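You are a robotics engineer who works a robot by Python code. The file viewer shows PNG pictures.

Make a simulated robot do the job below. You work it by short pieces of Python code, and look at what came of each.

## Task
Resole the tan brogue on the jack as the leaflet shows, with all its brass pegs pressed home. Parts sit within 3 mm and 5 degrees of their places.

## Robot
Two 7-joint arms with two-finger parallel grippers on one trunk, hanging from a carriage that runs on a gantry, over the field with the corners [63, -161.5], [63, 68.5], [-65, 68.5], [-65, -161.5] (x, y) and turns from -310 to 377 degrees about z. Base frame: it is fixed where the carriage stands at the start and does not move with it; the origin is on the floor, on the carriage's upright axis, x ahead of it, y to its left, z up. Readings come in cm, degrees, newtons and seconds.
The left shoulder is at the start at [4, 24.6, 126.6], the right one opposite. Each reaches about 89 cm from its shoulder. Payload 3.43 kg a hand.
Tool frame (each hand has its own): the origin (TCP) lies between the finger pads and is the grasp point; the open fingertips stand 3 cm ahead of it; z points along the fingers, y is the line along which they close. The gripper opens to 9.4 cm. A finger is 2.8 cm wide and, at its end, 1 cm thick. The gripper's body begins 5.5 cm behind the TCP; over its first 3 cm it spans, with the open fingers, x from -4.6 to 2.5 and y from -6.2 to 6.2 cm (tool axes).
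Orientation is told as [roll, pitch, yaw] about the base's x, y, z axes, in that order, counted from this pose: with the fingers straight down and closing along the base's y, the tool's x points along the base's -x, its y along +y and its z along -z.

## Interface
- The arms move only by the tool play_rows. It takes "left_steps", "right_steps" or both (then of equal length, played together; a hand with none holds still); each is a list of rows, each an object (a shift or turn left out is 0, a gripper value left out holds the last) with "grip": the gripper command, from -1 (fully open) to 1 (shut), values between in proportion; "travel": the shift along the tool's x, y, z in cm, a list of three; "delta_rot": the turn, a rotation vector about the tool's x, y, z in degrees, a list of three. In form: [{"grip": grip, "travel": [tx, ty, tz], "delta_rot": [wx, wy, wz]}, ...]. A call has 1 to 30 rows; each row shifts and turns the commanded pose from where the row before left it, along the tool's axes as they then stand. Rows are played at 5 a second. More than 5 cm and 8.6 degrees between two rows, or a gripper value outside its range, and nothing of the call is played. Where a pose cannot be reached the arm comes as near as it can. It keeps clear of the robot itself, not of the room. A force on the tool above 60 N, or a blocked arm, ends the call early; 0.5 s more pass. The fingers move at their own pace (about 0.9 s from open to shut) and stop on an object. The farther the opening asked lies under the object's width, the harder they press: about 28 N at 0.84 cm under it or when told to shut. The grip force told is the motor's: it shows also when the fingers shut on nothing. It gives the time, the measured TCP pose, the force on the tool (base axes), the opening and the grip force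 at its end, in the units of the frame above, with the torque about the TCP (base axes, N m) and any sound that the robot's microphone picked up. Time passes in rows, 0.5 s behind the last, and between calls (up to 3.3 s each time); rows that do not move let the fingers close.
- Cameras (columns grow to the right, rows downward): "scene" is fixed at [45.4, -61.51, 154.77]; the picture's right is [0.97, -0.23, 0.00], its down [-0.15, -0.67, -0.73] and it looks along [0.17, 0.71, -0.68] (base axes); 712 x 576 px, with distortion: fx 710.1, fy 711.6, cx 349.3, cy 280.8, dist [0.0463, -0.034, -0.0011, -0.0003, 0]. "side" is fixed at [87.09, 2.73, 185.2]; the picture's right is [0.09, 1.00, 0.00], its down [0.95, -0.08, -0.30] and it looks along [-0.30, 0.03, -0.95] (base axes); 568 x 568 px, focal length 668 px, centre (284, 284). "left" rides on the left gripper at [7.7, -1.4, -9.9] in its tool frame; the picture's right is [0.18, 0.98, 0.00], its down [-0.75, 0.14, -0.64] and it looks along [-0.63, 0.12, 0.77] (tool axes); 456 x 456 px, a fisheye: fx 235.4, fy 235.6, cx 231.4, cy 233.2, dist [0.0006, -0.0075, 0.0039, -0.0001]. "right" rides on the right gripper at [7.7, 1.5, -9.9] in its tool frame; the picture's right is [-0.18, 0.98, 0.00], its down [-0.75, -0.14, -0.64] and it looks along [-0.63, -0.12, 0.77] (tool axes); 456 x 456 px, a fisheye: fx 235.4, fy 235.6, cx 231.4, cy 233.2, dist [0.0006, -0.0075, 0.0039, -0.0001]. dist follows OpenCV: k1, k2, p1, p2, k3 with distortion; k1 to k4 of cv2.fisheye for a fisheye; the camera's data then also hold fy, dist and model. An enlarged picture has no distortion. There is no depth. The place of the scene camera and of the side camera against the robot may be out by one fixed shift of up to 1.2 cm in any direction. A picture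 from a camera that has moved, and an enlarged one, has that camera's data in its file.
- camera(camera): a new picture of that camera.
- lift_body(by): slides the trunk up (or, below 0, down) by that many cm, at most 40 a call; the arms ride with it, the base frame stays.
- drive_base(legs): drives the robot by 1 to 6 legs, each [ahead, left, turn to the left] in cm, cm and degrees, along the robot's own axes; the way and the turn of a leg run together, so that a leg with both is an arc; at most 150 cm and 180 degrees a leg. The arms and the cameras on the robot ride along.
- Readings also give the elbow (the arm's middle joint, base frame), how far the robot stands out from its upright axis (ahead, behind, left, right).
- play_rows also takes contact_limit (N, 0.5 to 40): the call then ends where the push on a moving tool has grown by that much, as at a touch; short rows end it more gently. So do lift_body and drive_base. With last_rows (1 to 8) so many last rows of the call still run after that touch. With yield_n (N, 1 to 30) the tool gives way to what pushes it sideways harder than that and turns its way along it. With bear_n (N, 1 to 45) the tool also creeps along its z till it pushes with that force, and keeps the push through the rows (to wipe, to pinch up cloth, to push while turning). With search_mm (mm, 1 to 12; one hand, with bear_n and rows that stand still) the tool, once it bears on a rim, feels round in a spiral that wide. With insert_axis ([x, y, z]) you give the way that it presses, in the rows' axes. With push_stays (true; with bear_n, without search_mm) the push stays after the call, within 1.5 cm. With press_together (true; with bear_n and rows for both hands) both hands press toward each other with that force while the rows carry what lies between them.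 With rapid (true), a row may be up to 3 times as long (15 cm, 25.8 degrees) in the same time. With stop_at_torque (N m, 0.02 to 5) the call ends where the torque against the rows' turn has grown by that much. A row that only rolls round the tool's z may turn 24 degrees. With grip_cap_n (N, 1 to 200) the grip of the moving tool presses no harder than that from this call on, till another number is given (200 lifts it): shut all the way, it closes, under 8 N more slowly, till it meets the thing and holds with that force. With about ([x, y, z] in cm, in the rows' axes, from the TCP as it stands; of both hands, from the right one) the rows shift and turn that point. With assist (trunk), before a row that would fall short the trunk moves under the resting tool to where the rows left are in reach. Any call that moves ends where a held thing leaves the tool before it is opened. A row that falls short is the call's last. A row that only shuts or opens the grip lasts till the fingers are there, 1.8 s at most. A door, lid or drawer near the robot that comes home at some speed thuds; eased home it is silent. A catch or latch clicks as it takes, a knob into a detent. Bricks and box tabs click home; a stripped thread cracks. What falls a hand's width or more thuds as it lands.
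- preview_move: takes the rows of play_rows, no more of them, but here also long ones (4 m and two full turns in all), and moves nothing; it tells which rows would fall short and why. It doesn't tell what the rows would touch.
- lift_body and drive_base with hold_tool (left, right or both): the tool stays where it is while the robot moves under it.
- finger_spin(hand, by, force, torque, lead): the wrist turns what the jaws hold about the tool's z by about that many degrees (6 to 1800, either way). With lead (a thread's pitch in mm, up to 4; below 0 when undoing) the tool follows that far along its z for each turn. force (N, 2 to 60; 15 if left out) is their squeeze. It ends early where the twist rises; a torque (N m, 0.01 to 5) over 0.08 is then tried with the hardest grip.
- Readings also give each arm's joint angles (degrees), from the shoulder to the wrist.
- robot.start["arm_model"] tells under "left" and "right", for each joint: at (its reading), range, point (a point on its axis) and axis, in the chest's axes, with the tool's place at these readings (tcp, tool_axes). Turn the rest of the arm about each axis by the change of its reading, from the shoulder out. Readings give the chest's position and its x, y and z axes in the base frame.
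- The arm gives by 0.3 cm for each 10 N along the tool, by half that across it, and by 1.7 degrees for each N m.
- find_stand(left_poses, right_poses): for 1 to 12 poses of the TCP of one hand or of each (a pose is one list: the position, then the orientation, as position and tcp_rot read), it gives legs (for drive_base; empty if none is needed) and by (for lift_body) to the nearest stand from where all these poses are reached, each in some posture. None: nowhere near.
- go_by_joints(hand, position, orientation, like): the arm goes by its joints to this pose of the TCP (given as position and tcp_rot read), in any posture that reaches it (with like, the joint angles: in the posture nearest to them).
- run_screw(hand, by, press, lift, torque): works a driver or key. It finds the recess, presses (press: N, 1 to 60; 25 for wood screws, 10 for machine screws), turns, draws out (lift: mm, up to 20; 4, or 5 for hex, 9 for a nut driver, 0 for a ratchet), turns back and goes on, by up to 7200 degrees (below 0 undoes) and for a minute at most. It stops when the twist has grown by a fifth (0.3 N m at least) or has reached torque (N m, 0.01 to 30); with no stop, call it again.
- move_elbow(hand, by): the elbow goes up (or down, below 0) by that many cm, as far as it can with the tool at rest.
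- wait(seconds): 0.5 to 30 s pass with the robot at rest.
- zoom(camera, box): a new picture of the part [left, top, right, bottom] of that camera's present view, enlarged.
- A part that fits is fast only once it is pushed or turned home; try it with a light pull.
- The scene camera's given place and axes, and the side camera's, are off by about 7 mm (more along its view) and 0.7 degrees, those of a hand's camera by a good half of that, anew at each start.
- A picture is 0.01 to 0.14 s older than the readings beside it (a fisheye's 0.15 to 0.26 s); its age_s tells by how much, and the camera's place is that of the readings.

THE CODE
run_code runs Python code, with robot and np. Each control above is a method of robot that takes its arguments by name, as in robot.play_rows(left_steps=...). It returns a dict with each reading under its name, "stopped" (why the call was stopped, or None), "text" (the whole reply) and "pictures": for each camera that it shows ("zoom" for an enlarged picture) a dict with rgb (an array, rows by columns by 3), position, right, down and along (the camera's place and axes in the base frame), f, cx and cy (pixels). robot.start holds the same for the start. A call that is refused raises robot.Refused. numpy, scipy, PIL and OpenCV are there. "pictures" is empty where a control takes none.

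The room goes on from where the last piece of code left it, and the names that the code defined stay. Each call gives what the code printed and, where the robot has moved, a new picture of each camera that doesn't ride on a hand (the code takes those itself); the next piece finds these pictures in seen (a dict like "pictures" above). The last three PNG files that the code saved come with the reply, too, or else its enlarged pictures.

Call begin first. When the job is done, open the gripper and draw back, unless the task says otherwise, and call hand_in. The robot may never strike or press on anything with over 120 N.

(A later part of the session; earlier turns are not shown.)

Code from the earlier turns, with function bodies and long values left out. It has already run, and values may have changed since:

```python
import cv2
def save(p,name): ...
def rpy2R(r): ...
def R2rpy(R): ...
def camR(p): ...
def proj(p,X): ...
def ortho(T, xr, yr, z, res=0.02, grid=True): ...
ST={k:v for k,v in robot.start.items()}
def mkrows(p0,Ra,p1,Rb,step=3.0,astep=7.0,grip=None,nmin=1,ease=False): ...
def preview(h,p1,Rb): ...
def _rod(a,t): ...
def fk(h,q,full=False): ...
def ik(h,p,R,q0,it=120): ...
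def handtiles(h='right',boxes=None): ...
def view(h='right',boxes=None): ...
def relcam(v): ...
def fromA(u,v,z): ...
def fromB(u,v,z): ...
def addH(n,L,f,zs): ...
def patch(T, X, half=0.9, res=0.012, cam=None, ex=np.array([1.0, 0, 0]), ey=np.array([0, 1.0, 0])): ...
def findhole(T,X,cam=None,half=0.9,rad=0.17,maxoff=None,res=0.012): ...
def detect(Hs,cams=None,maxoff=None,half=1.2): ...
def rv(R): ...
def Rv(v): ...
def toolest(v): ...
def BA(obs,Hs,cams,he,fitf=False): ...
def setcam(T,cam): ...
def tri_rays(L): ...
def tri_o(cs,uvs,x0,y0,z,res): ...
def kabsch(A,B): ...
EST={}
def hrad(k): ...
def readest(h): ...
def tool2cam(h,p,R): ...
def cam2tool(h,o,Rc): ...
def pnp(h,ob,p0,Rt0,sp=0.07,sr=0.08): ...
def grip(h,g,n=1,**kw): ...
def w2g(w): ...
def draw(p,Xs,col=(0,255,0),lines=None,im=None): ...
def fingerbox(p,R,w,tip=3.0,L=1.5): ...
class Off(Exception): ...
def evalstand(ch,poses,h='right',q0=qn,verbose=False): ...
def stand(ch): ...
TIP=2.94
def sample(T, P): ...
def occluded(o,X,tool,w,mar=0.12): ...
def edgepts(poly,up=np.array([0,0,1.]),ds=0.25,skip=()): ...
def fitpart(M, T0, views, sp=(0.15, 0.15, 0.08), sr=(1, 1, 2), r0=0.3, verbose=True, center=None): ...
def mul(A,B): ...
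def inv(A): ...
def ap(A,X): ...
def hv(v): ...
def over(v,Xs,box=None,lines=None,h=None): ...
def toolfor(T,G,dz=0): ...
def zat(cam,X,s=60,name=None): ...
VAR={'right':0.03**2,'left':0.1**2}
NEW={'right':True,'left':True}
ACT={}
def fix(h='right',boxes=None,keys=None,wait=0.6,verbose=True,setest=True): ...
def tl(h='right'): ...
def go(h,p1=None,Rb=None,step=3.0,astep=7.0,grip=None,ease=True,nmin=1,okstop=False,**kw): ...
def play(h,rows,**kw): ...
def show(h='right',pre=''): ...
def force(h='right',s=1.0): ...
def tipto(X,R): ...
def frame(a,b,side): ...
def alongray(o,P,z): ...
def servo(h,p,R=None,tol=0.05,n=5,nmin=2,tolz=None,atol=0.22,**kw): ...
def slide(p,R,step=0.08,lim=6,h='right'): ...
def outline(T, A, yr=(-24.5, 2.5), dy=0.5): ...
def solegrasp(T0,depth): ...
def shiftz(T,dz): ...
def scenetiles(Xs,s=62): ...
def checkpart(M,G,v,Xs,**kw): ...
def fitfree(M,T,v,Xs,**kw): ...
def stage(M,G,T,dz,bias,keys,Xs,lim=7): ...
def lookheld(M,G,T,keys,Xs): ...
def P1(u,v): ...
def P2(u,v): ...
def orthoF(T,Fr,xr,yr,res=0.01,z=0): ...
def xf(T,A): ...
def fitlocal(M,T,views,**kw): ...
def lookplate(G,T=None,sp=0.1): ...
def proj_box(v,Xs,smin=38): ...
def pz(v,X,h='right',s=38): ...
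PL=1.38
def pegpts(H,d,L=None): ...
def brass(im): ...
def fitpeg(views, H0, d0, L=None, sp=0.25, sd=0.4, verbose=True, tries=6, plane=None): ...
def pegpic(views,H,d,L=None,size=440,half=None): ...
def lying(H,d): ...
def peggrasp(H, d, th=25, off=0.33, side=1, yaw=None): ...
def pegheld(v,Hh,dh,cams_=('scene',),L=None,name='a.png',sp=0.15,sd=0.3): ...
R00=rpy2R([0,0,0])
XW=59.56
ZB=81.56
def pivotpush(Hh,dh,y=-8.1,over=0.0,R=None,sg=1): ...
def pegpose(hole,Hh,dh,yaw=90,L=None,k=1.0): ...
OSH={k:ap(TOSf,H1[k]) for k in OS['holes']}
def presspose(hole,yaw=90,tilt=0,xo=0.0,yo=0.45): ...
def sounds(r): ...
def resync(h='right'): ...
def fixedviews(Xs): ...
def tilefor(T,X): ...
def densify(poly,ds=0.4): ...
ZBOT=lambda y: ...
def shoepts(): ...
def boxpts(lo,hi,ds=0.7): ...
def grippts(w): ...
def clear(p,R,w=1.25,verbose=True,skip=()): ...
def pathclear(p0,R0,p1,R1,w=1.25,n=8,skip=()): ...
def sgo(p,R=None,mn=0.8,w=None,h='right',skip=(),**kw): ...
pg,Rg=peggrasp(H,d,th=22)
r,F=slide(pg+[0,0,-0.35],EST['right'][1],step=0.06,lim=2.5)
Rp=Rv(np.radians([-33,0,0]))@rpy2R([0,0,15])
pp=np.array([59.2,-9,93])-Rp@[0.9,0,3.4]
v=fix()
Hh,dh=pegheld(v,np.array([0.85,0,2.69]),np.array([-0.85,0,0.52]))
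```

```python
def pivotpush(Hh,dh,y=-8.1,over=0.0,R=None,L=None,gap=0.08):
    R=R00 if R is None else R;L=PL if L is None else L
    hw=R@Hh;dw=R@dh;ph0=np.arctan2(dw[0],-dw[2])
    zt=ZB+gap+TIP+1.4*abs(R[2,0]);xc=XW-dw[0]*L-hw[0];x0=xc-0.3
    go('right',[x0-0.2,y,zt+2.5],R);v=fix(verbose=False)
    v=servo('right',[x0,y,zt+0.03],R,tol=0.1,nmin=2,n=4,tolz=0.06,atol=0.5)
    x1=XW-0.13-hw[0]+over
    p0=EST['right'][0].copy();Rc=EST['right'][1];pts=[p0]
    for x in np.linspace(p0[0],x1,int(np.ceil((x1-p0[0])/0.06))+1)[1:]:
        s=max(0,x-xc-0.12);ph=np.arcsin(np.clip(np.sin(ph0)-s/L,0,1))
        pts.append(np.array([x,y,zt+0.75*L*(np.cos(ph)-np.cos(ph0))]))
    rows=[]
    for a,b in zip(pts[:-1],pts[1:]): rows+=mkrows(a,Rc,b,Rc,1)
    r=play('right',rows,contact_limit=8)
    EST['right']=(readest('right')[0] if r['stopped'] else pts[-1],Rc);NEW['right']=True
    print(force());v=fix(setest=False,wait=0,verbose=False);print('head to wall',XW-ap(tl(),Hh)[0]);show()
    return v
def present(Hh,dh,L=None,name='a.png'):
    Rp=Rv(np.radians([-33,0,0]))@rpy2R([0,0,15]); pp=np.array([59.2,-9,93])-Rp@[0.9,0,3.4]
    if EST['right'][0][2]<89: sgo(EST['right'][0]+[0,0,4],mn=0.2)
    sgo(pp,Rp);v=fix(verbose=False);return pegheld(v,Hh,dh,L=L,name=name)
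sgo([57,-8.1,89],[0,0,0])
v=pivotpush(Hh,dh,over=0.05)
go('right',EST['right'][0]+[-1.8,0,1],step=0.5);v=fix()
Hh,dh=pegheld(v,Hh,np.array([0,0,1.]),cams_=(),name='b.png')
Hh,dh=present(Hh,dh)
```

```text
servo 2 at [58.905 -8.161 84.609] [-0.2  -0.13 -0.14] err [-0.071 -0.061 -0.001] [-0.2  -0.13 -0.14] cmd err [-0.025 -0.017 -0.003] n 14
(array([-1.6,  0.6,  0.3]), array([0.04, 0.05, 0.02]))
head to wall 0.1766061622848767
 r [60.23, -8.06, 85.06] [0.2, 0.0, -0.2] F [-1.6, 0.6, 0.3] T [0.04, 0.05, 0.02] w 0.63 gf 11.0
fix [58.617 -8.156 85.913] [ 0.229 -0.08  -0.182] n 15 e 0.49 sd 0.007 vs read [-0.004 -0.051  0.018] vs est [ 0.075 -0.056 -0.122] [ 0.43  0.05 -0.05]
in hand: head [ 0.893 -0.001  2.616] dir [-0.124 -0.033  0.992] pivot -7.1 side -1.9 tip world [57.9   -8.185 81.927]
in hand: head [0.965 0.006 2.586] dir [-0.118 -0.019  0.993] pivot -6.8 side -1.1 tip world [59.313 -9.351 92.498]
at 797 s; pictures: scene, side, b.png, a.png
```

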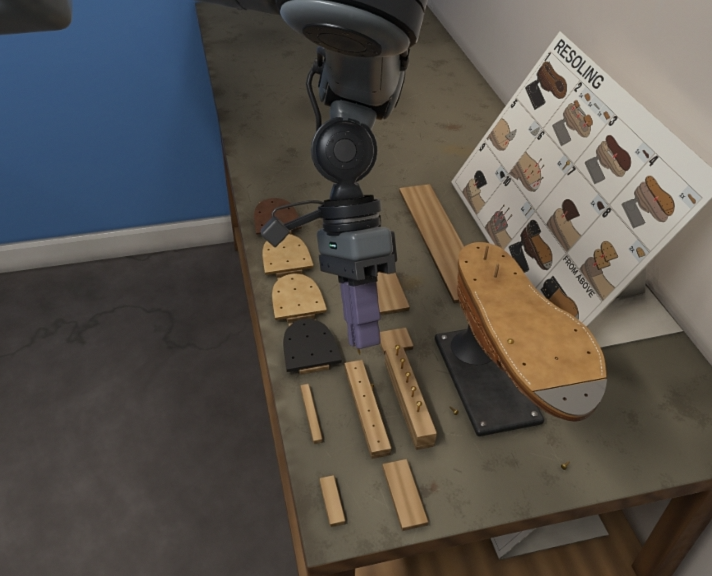

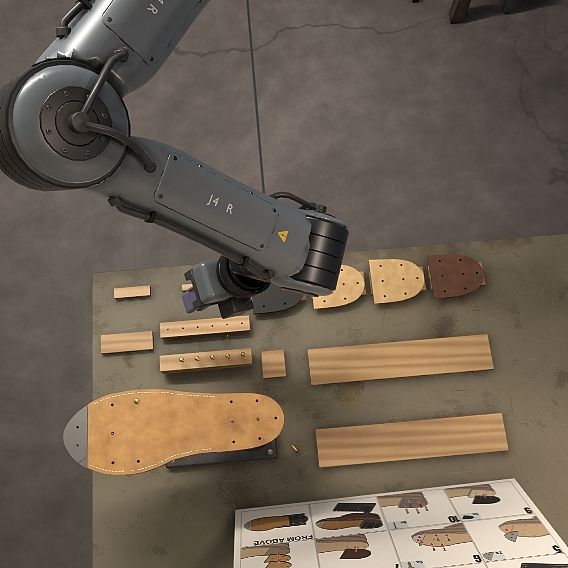

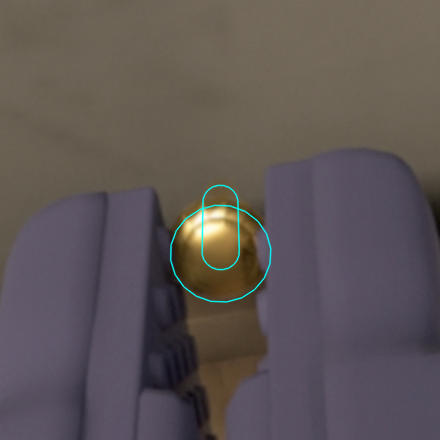

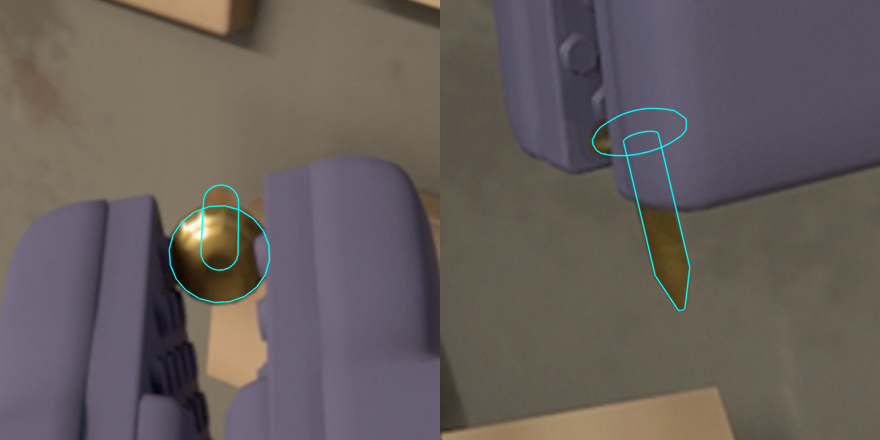

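```python
TP0=OSH['os0']+[0.038,-0.048,0.2];TP1=OSH['os1']+[0.038,-0.073,0.2]
hole=TP0
p,Rr=pegpose(hole,Hh,dh,yaw=90);print(p,R2rpy(Rr))
print(evalstand(ST['chest position'],[(p,Rr),(p+[0,0,3],Rr)],verbose=True))
clear(p-[0,0,0.7],Rr,0.6)
sgo([62,-10,106],[0,0,60]);sgo(p+[0,3,3.5],Rr)
v=fix()
T=tl();z=pz(v,ap(T,Hh),s=38);im=cv2.resize(z['rgb'],None,fx=2,fy=2,interpolation=cv2.INTER_CUBIC);save(im,'b.png')
Hh2,dh2=pegheld(v,Hh,dh,cams_=('scene',))
```

```text
[ 76.763 -22.272 101.282] [ 1.122  6.771 90.066]
   [ 76.763 -22.272 101.282] [ 1.  7. 90.] [ 100.   55. -124.   71.  -70.    7.   17.] 0.0 14
   [ 76.763 -22.272 104.282] [ 1.  7. 90.] [ 105.   55. -126.   73.  -72.    9.   17.] 0.0 12
[14. 12.]
   [('finger-shoe', 0.02), ('body-shoe', 7.34), ('wrist-shoe', 12.34), ('cam-shoe', 12.86)]
fix [ 76.787 -19.271 104.828] [ 1.078  6.914 90.078] n 15 e 0.14 sd 0.015 vs read [ 0.023  0.035 -0.017] vs est [0.024 0.001 0.046] [-0.14 -0.04  0.02]
in hand: head [1.22  0.004 2.723] dir [0.254 0.095 0.963] pivot 14.8 side 5.4 tip world [ 76.579 -21.317 100.999]
at 802 s; pictures: scene, side, b.png, a.png
```

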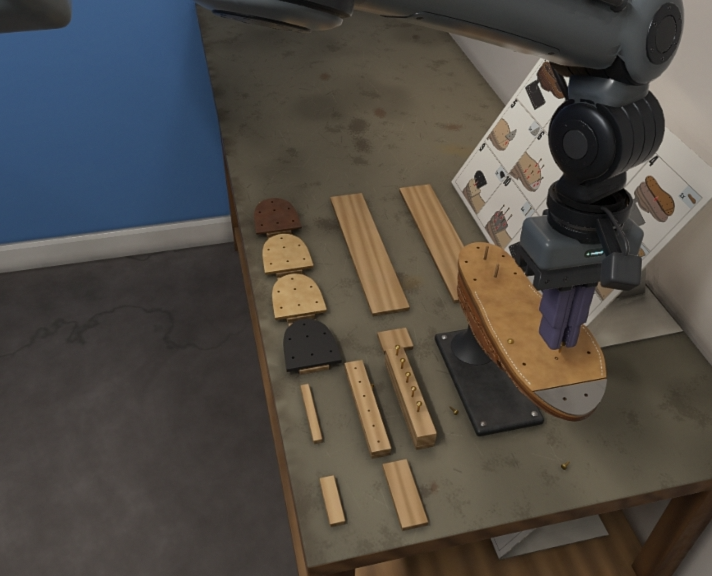

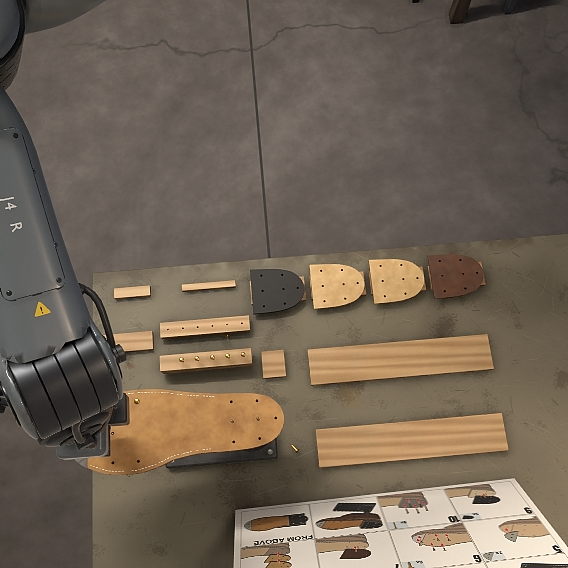

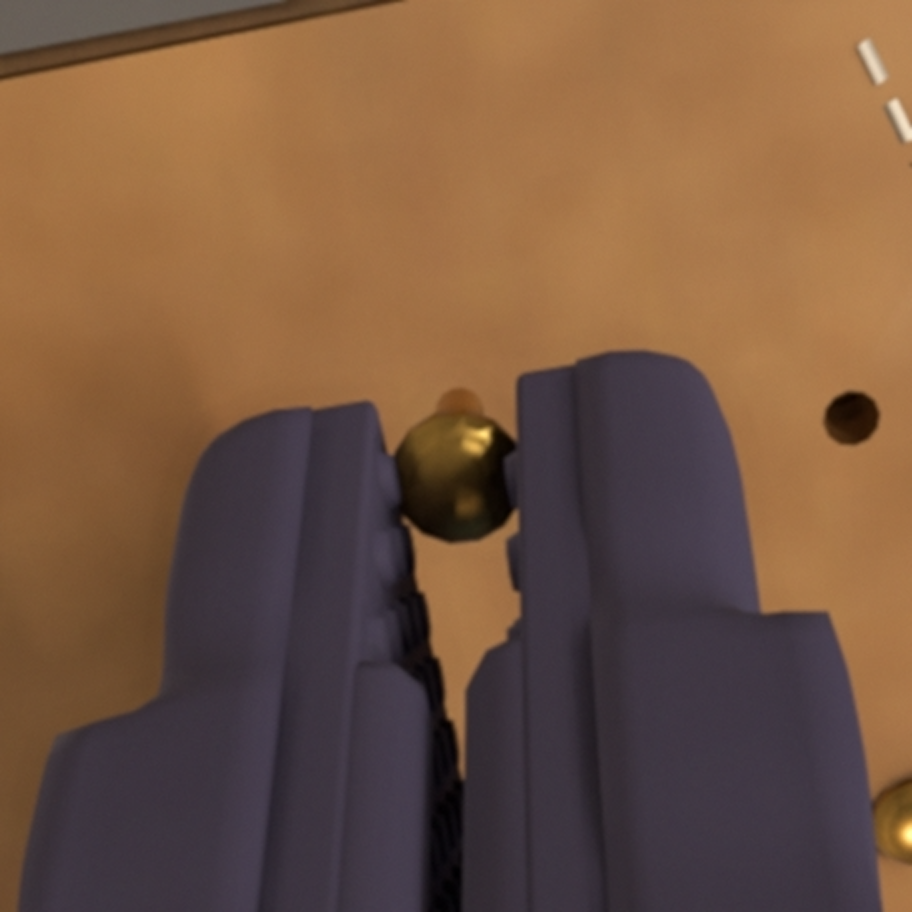

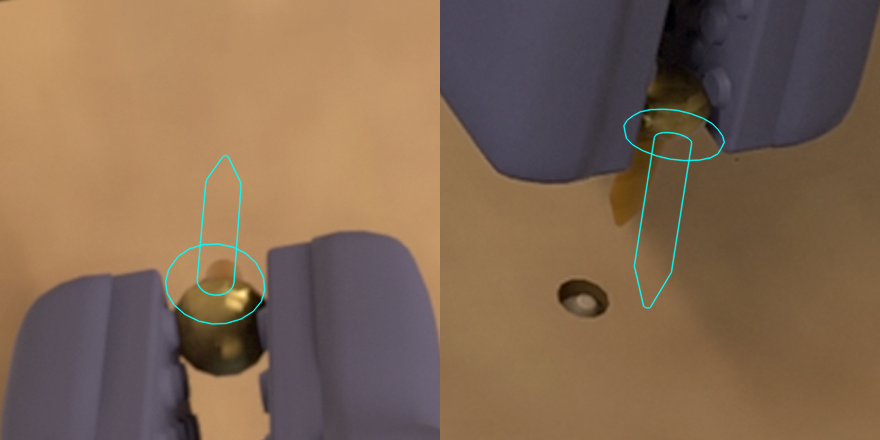

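```python
def pegover(v,Hh,dh,L=None,extra=None,name='a.png',cams_=('scene',),half=None):
    T=tl();H=ap(T,Hh);d=T[0]@dh;Lq=PL if L is None else L
    vs=[pz(v,H+d*Lq/2)]+[zat(c,H+d*Lq/2,60 if c=='scene' else 48) for c in cams_]
    im=pegpic(vs,H,d,L,size=640,half=half)
    if extra is not None:
        half=half or Lq/2+0.9
        for i,pv in enumerate(vs):
            c=(H+d*Lq/2-pv['position'])@camR(pv);sc=pv['f']/c[2];uv=proj(pv,H+d*Lq/2)[0];k=640/(2*half*sc)
            for X in extra:
                th=np.linspace(0,6.283,24);q=(proj(pv,np.array(X)+0.16*np.c_[np.cos(th),np.sin(th),0*th])-uv)*k+[320+640*i,320]
                cv2.polylines(im,[np.round(q*16).astype(np.int32)],True,(255,0,0),1,cv2.LINE_AA,4)
    save(im,name);return vs
vs=pegover(v,Hh,dh)
```

```text
at 802 s; pictures: a.png
```

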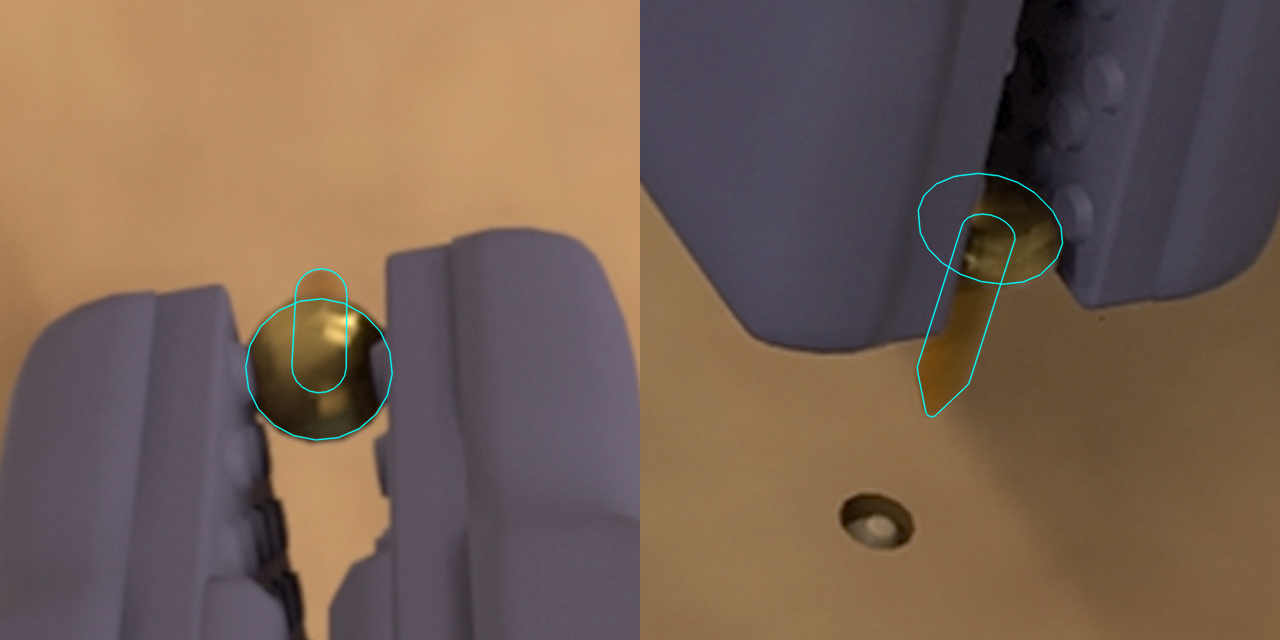

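```python
def maxdepth(hole,p,R,slope=np.tan(np.radians(9)),w=0.62):
    C=np.array([[x,y,TIP] for x in(-1.4,1.4) for y in(-w/2-1.03,w/2+1.03)])@R.T+p
    return (C[:,2]-(hole[2]+slope*(C[:,1]-hole[1]))).min()
for yaw in (90,0,-30,200,230,250,270):
    p,Rr=pegpose(TP0,Hh,dh,yaw=yaw)
    q0=[100,55,-124,71,-70,7,107-yaw]
    print(yaw,'depth',round(maxdepth(TP0,p,Rr),2),end='');evalstand(ST['chest position'],[(p,Rr)],q0=q0,verbose=True)
print([j['range'] for j in robot.start['arm_model']['right']['joints']] if 'joints' in robot.start['arm_model']['right'] else robot.start['arm_model']['right'])
for X in (TP0,TP1):
    zs=[pz(v,X),zat('scene',X,62)]
    for z in zs:
        r=findhole([z],X,None,half=0.75,rad=0.18,maxoff=0.25);print(X,None if r is None else (r['X']-X,r['r'],r['rms']))
    print(hrad('os0'),hrad('tp0'))
ims=[cv2.resize(ortho([z],(75.6,80.1),(-24.7,-22.2),TP0[2],res=0.006,grid=False),None,fx=1,fy=1) for z in (pz(v,(TP0+TP1)/2),zat('scene',(TP0+TP1)/2,62))]
for im in ims:
    for X in (TP0,TP1): cv2.circle(im,(int((X[1]+24.7)/0.006),int((X[0]-75.6)/0.006)),int(0.17/0.006),(0,255,0),1)
save(np.hstack(ims),'a.png')
```

```text
90 depth 0.36   [ 76.763 -22.272 101.282] [ 1.  7. 90.] [  99.   55. -124.   70.  -70.    7.   17.] 0.0 14
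0 depth 0.56   [ 77.971 -23.589 101.282] [1. 7. 0.] [  96.   46. -129.   51.  -72.   26.   96.] 0.0 12
-30 depth 0.77   [ 77.775 -24.213 101.282] [  1.   7. -30.] [  96.   47. -128.   50.  -71.   29.  124.] 0.0 13
200 depth 0.65   [ 75.503 -23.915 101.282] [   1.    7. -160.] [  96.   66. -116.   76.  -64.    7.  -99.] 0.0 19
230 depth 0.86   [ 75.854 -24.467 101.282] [   1.    7. -130.] [  97.   64. -118.   71.  -64.   14. -131.] 0.0 20
250 depth 0.91   [ 76.225 -24.702 101.282] [   1.    7. -110.] [  99.   61. -124.   67.  -63.   20. -151.] 0.0 21
270 depth 0.98   [ 76.653 -24.797 101.282] [  1.   7. -90.] [ 104.   56. -136.   64.  -58.   28. -168.] 0.0 4
{'at': [130.94, 33.56, -114.54, 101.5, -83.65, 32.56, 152.42], 'range': [[-66.0, 170.0], [-23.0, 147.0], [-147.0, 147.0], [2.0, 144.0], [-84.0, 84.0], [-115.0, 115.0], [-172.0, 172.0]], 'point': [[4.0, -17.32, 0.0], [4.0, -24.62, 0.0], [10.4, -30.24, 5.55], [27.37, -40.98, 18.55], [44.23, -18.05, 17.59], [47.96, -20.0, 11.0], [47.96, -20.0, 5.5]], 'axis': [[0.0, -1.0, 0.0], [0.6553, 0.0, -0.7554], [0.6295, -0.5528, 0.546], [-0.4226, 0.3462, 0.8376], [0.7469, -0.3905, 0.5382], [0.4635, 0.8861, -0.0003], [-0.0001, -0.0003, -1.0]], 'slides': [False, False, False, False, False, False, False], 'tcp': [47.96, -20.01, -8.0], 'tool_axes': [[-1.0, 0.0005, 0.0001], [0.0005, 1.0, -0.0003], [-0.0001, -0.0003, -1.0]]}
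[ 76.708 -23.534  97.449] (array([-0.03 ,  0.003,  0.   ]), np.float64(0.16516799948084526), np.float64(0.012510626474358974))
[ 76.708 -23.534  97.449] (array([ 0.002, -0.007,  0.   ]), np.float64(0.2017408083714863), np.float64(0.009103822729106224))
0.172 0.14
[ 79.009 -23.555  97.448] None
[ 79.009 -23.555  97.448] (array([-0.001, -0.008,  0.   ]), np.float64(0.2006034456854769), np.float64(0.008934534640204756))
0.172 0.14
at 802 s; pictures: a.png
```

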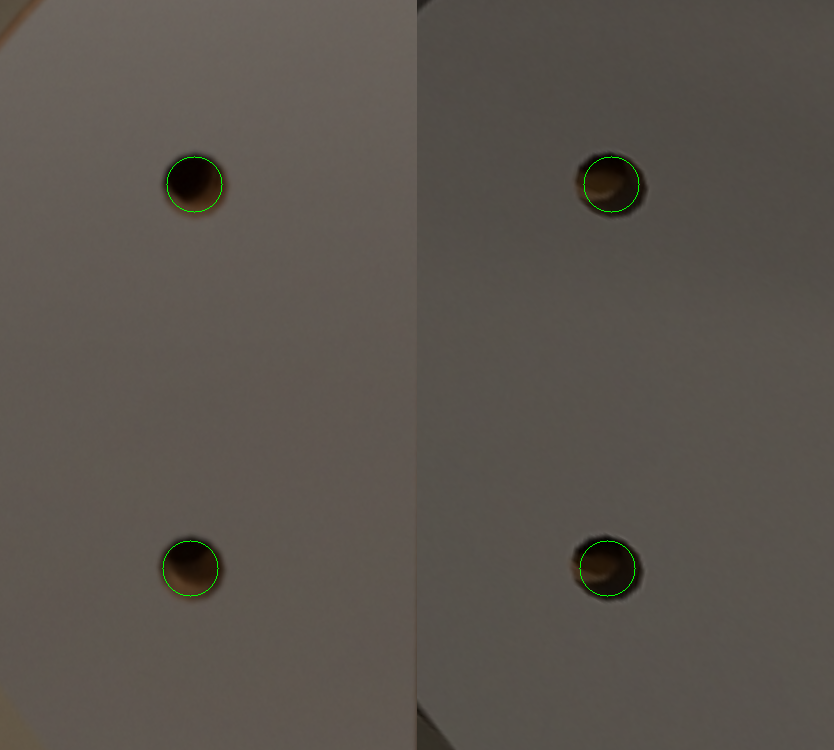

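```python
hole=np.r_[OSH['os0'][:2]+[0.015,-0.02],TP0[2]]
p,Rr=pegpose(hole,Hh,dh,yaw=235)
sgo([76.5,-21,106],[0,0,160]);sgo(p+[0,0,3],Rr)
v=fix()
v=servo('right',p+[0,0,0.35],Rr,tol=0.04,nmin=3,n=7)
show()
vs=pegover(v,Hh,dh,extra=[hole])
```

```text
fix [ 75.933 -24.331 104.445] [   1.197    6.77  -125.012] n 29 e 0.34 sd 0.009 vs read [ 0.038  0.002 -0.023] vs est [0.017 0.179 0.163] [-0.04 -0.06 -0.09]
servo 7 at [ 75.916 -24.556 101.651] [   1.19    6.78 -125.01] err [-0.    -0.047  0.019] [-0.03 -0.06 -0.08] cmd err [-0.    -0.006  0.006] n 25
 r [75.8, -24.51, 101.53] [1.2, 6.8, -125.1] F [0.5, 0.1, 0.5] T [0.0, 0.01, -0.01] w 0.63 gf 11.4
at 822 s; pictures: scene, side, a.png
```

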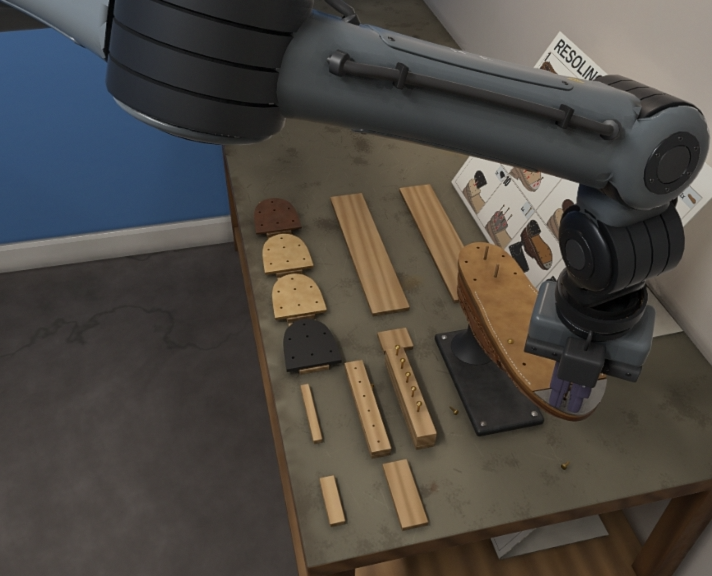

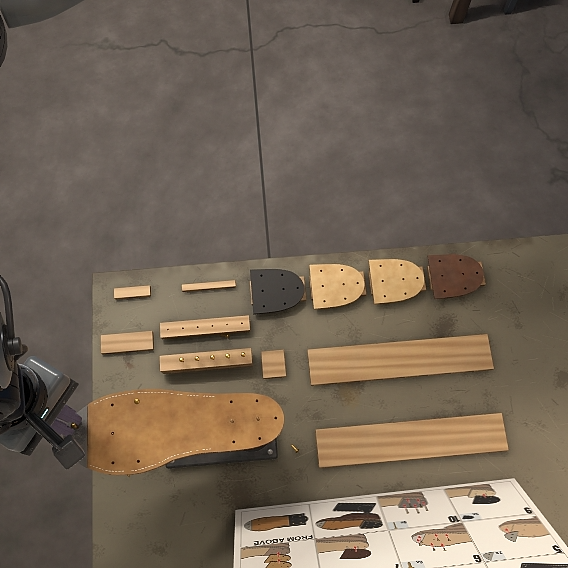

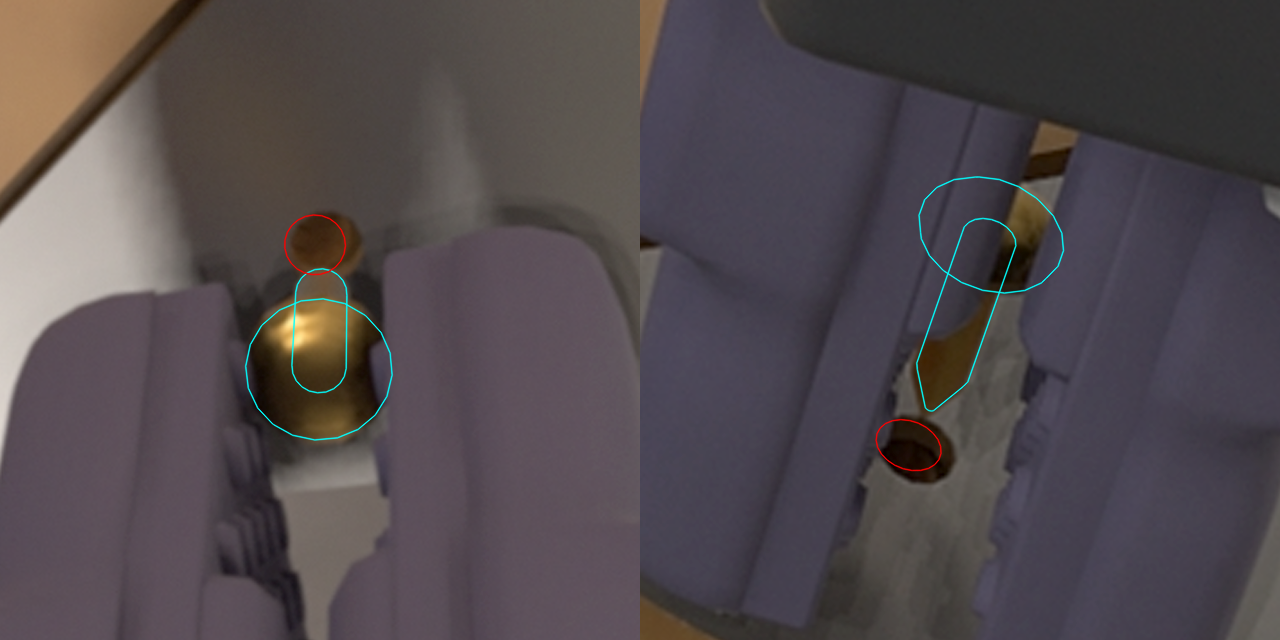

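```python
def depth(hole,Hh,dh,L=None): 
    T=tl();t=ap(T,Hh+dh*(PL if L is None else L));return (hole[2]-t[2]).round(2),(t-hole)[:2].round(2)
r,F=slide(p-[0,0,0.75],EST['right'][1],step=0.06,lim=4)
v=fix(setest=False,wait=0);print('depth',depth(hole,Hh,dh),'finger gap',maxdepth(hole,*ACT['right']))
vs=pegover(v,Hh,dh,extra=[hole])
```

```text
STOPPED stopped in row 15 (right hand): the force on the tool changed by as much as was asked; the comm
slide: z left 0.46 F [-0.1  0.3 -0.3] T [-0.01  0.01 -0.01]
fix [ 75.963 -24.528 100.956] [   1.196    6.772 -125.013] n 24 e 0.33 sd 0.009 vs read [ 0.059 -0.053  0.046] vs est [ 0.047 -0.016 -0.039] [-0.01  0.   -0.  ]
depth (np.float64(0.33), array([ 0.05, -0.02])) finger gap 0.5457139467737733
at 826 s; pictures: scene, side, a.png
```

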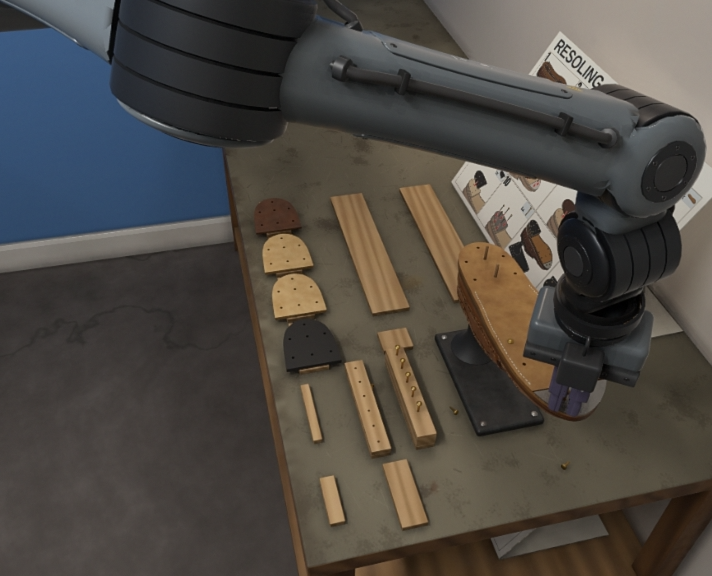

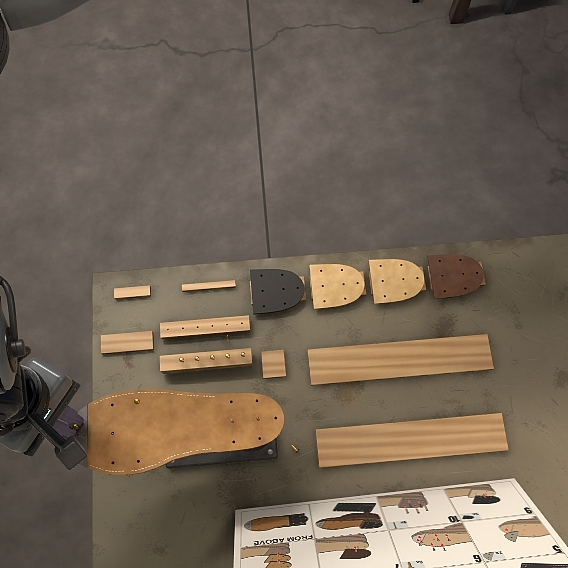

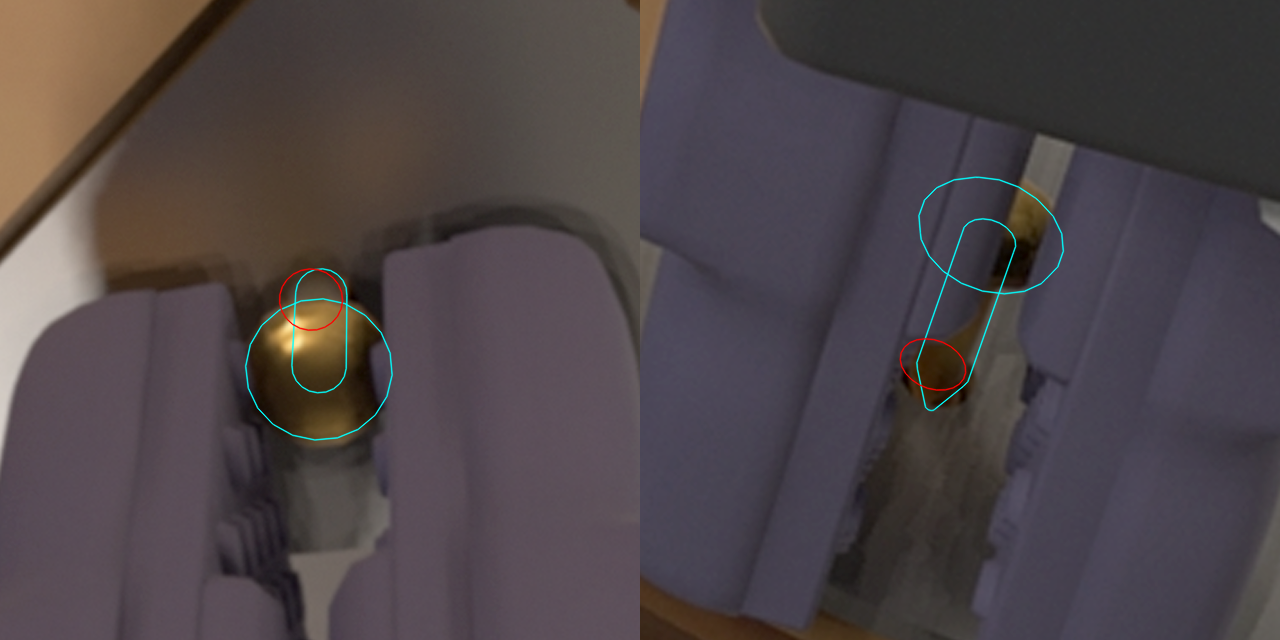

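```python
r,F=slide(p-[0,0,1.0],EST['right'][1],step=0.06,lim=10)
v=fix(setest=False,wait=0);print('depth',depth(hole,Hh,dh),'finger gap',maxdepth(hole,*ACT['right']));show()
vs=pegover(v,Hh,dh,extra=[hole])
```

```text
slide: z left 0.00 F [-0.9  0.2  7.3] T [ 0.07 -0.03  0.  ]
fix [ 75.977 -24.576 100.462] [   1.267    7.068 -124.97 ] n 24 e 0.36 sd 0.009 vs read [ 0.001 -0.025 -0.036] vs est [ 0.061 -0.066  0.18 ] [ 0.2  -0.23  0.03]
depth (np.float64(0.81), array([ 0.08, -0.06])) finger gap 0.06540195618715927
 r [75.9, -24.62, 100.5] [1.3, 7.1, -125.0] F [-0.9, 0.2, 7.3] T [0.07, -0.03, 0.0] w 0.63 gf 11.2
at 830 s; pictures: scene, side, a.png
```

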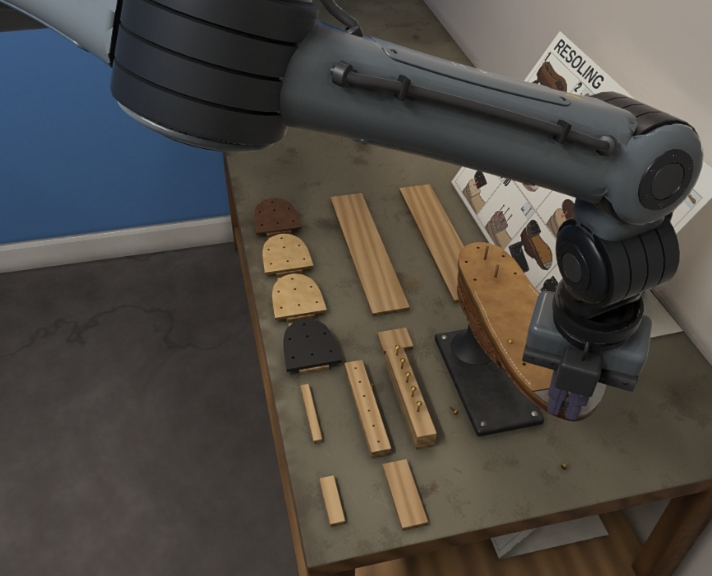

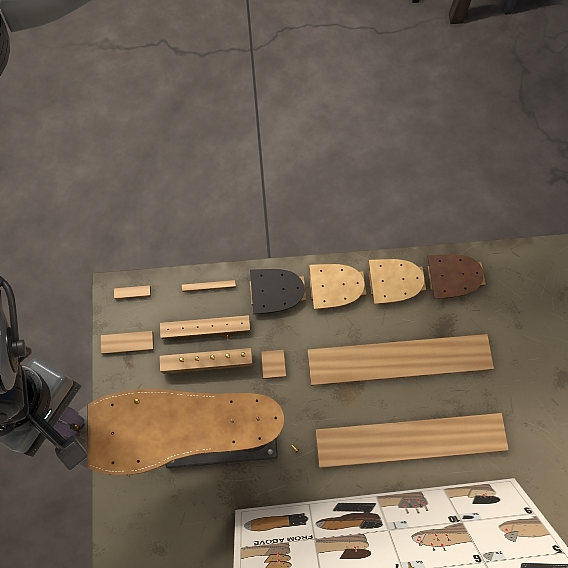

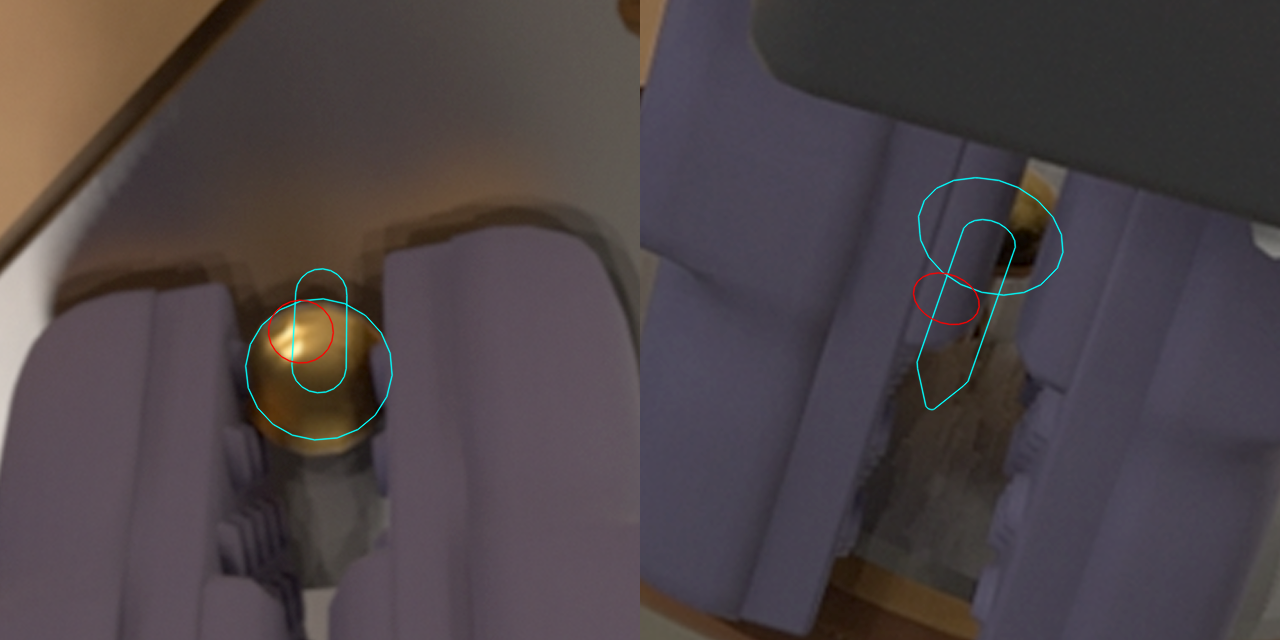

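```python
def rawup(dz,h='right',step=0.5):
    p0,R0=EST[h];play(h,mkrows(p0,R0,p0+[0,0,dz],R0,step));EST[h]=(p0+[0,0,dz],R0);NEW[h]=True;VAR[h]+=0.05**2
rawup(0.24,step=0.08);print(force())
grip('right',w2g(1.3),n=3);show()
rawup(3.0);v=fix()
def standpic(v,hole,hgt,L=None,name='a.png',cams_=('scene','side')):
    H=np.array(hole)+[0,0,hgt];d=np.array([0,0,-1.])
    vs=[pz(v,H)]+[zat(c,H,60 if c=='scene' else 48) for c in cams_]
    save(pegpic(vs,H,d,L=hgt+0.3,size=500,half=1.3),name);return vs
vs=standpic(v,hole,0.66)
```

```text
(array([-0.8,  0.7,  2.8]), array([ 0.03, -0.03, -0.01]))
 r [75.93, -24.69, 100.41] [1.2, 6.9, -125.1] F [1.4, 0.7, 0.2] T [-0.02, -0.04, -0.05] w 1.32 gf 0.1
fix [ 75.913 -24.558 103.411] [   1.159    6.884 -125.002] n 26 e 0.32 sd 0.01 vs read [ 0.025 -0.072  0.005] vs est [-0.003 -0.048 -0.111] [ 0.11 -0.03  0.01]
at 835 s; pictures: scene, side, a.png
```

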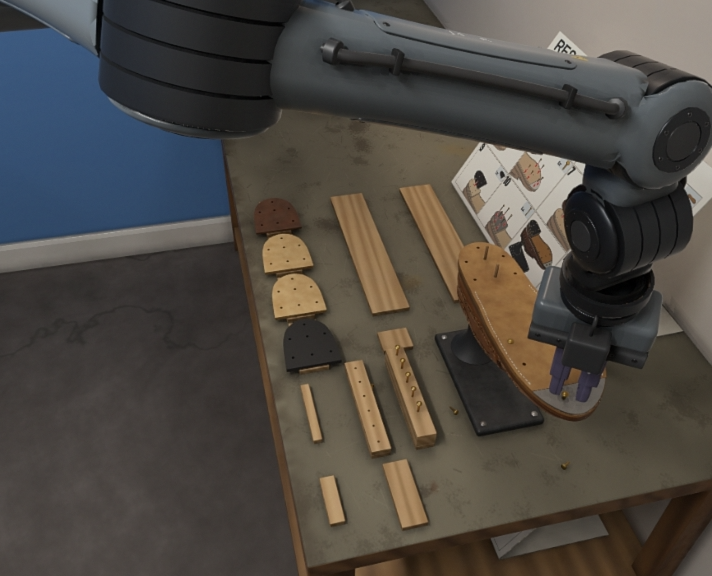

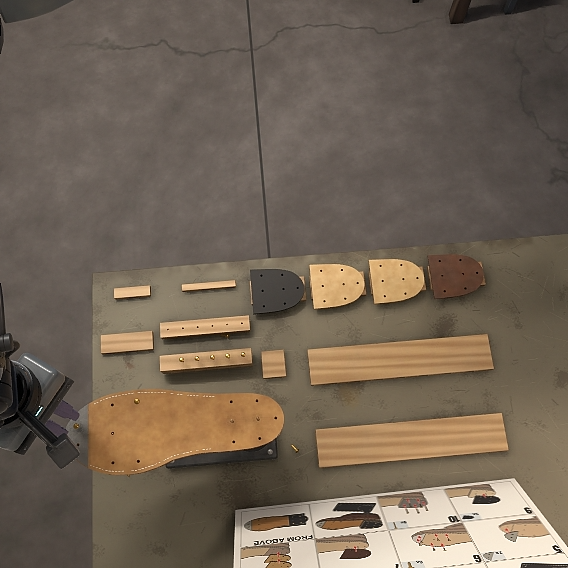

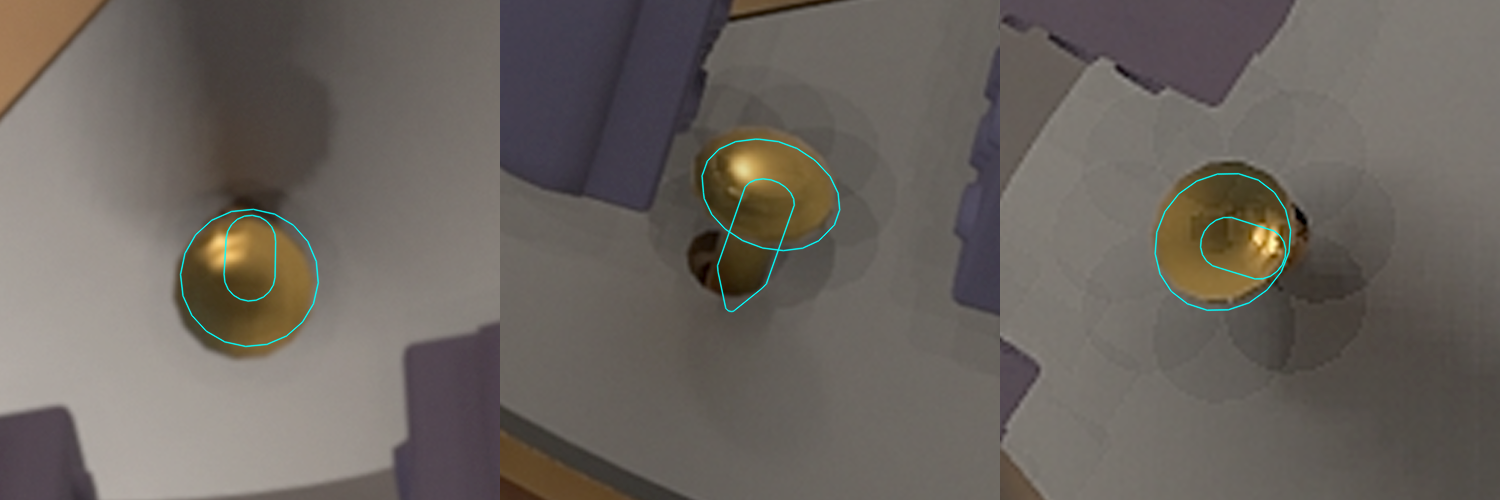

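```python
def tipgap(hole,xo=0.3,yo=0.45): return round(float(ap(tl(),[xo,yo,TIP])[2]-hole[2]),3)
def pressin(hole,yaw,tilt,hgt,xo=0.3,yo=0.45,extra=(0.3,0.6,0.8)):
    pq,Rq=presspose(hole,yaw=yaw,tilt=tilt,xo=xo,yo=yo)
    grip('right',1,grip_cap_n=200);grip('right',1,n=3)
    go('right',pq+[0,0,hgt+1.5],Rq,step=1);fix(verbose=False)
    servo('right',pq+[0,0,hgt+0.45],Rq,tol=0.08,nmin=1,n=3,tolz=0.1,atol=0.6)
    Rq=EST['right'][1];last=None
    for e in extra:
        p0=EST['right'][0];p1=pq-[0,0,e]
        r=play('right',mkrows(p0,Rq,p1,Rq,0.08),contact_limit=38);EST['right']=(p1,Rq)
        F,T=force();v=fix(setest=False,wait=0,verbose=False);print('cmd',-e,'F',F,'T',T,'gap',tipgap(hole,xo,yo),'xy',(ap(tl(),[xo,yo,TIP])-hole)[:2])
        if r['stopped']: break
    return pq,Rq
pq,Rq=presspose(hole,yaw=235,tilt=7,xo=0.3,yo=0.45)
print(evalstand(ST['chest position'],[(pq,Rq)],q0=ST['right_joint angles'],verbose=True))
pq,Rq=pressin(hole,235,7,0.85)
```

```text
[ 76.145 -23.853 100.368] [  -4.    6. -125.] [  96.   57. -123.   62.  -66.   22. -138.] 0.0 18
[18.]
servo 2 at [ 76.114 -23.892 101.59 ] [  -3.85    5.76 -125.09] err [-0.031 -0.04  -0.079] [-0.07 -0.16  0.09] cmd err [-0.008 -0.014 -0.019] n 28
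cmd -0.3 F [-3.2 -0.4 12.5] T [ 0.05  0.04 -0.01] gap 0.242 xy [ 0.184 -0.147]
cmd -0.6 F [-4.1  1.  16.2] T [0.09 0.08 0.01] gap 0.167 xy [ 0.189 -0.161]
cmd -0.8 F [-6.4  1.4 23.6] T [0.18 0.14 0.03] gap 0.143 xy [ 0.194 -0.168]
at 851 s; pictures: scene, side, 2631_zoom.png, 2632_zoom.png, 2633_zoom.png
```

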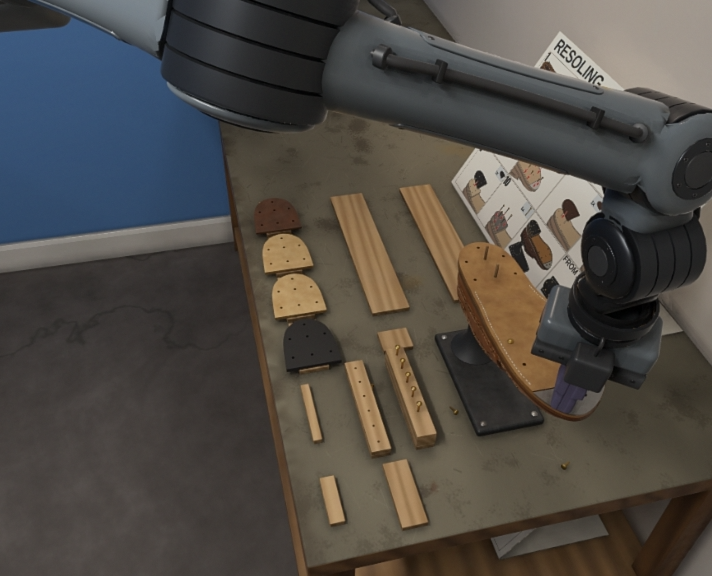

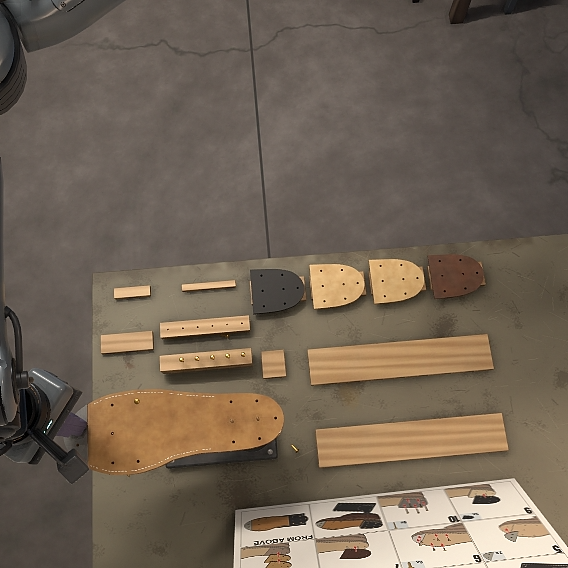

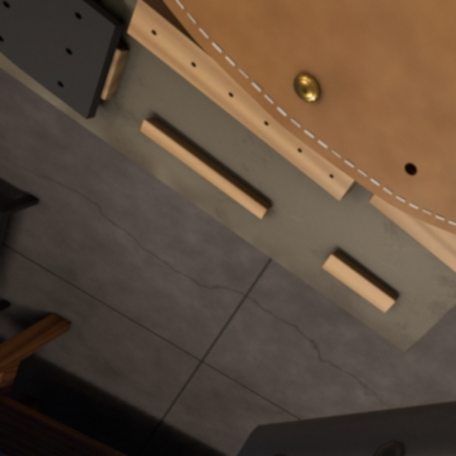

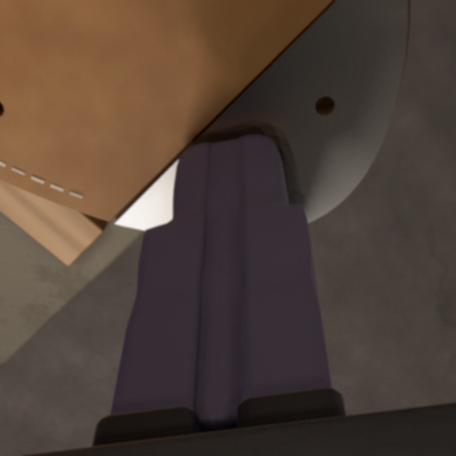

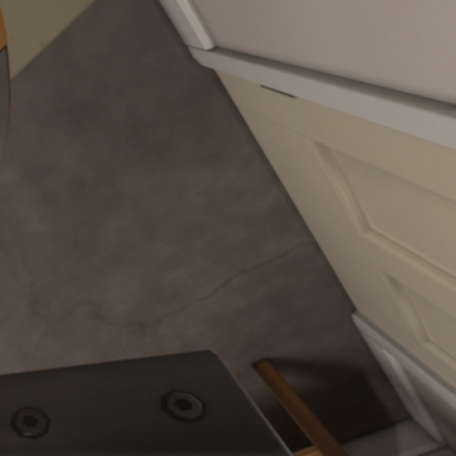

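```python
p0,Rq=EST['right'];play('right',mkrows(p0,Rq,p0-[0,0,0.18],Rq,0.06),contact_limit=15);EST['right']=(p0-[0,0,0.18],Rq)
F,T=force();v=fix(setest=False,wait=0,verbose=False);print(F,tipgap(hole))
rawup(5.0);resync();v=fix()
sgo([74,-18,106],[0,0,150]);sgo([76.5,-19,104],[0,0,90]);v=fix()
def headfit(v,hole,h0=0.05,cams_=('scene','side'),name='a.png'):
    H=np.array(hole)+[0,0,h0]
    vs=[pz(v,H)]+[zat(c,H,60 if c=='scene' else 48) for c in cams_]
    save(pegpic(vs,H,np.array([0,0,-1.]),L=0.31,size=480,half=0.9),name);return vs
vs=headfit(v,hole,cams_=('scene',))
for z in (pz(v,TP1),zat('scene',TP1,62)):
    r=findhole([z],TP1,None,half=0.75,rad=0.19,maxoff=0.3);print(None if r is None else (r['X']-TP1,r['X']-OSH['os1'],r['r'],r['rms']))
zat('scene',(TP0+TP1)/2,62,'b.png')
```

```text
[-9.3  1.3 27.9] 0.13
fix [ 76.214 -24.017 104.367] [  -3.848    5.771 -125.076] n 33 e 1.00 sd 0.009 vs read [0.006 0.005 0.013] vs est [0.031 0.092 0.004] [0.01 0.04 0.14]
fix [ 76.572 -18.986 104.039] [ 0.207 -0.024 90.084] n 16 e 0.28 sd 0.013 vs read [0.051 0.049 0.051] vs est [0.072 0.014 0.039] [0.02 0.21 0.08]
(array([-0.079,  0.084,  0.   ]), array([-0.041,  0.011,  0.2  ]), np.float64(0.19080909185961306), np.float64(0.0031829620764446654))
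(array([-0.081,  0.052,  0.   ]), array([-0.043, -0.021,  0.2  ]), np.float64(0.20102246525933962), np.float64(0.009551103375151375))
at 864 s; pictures: scene, side, a.png, b.png
```

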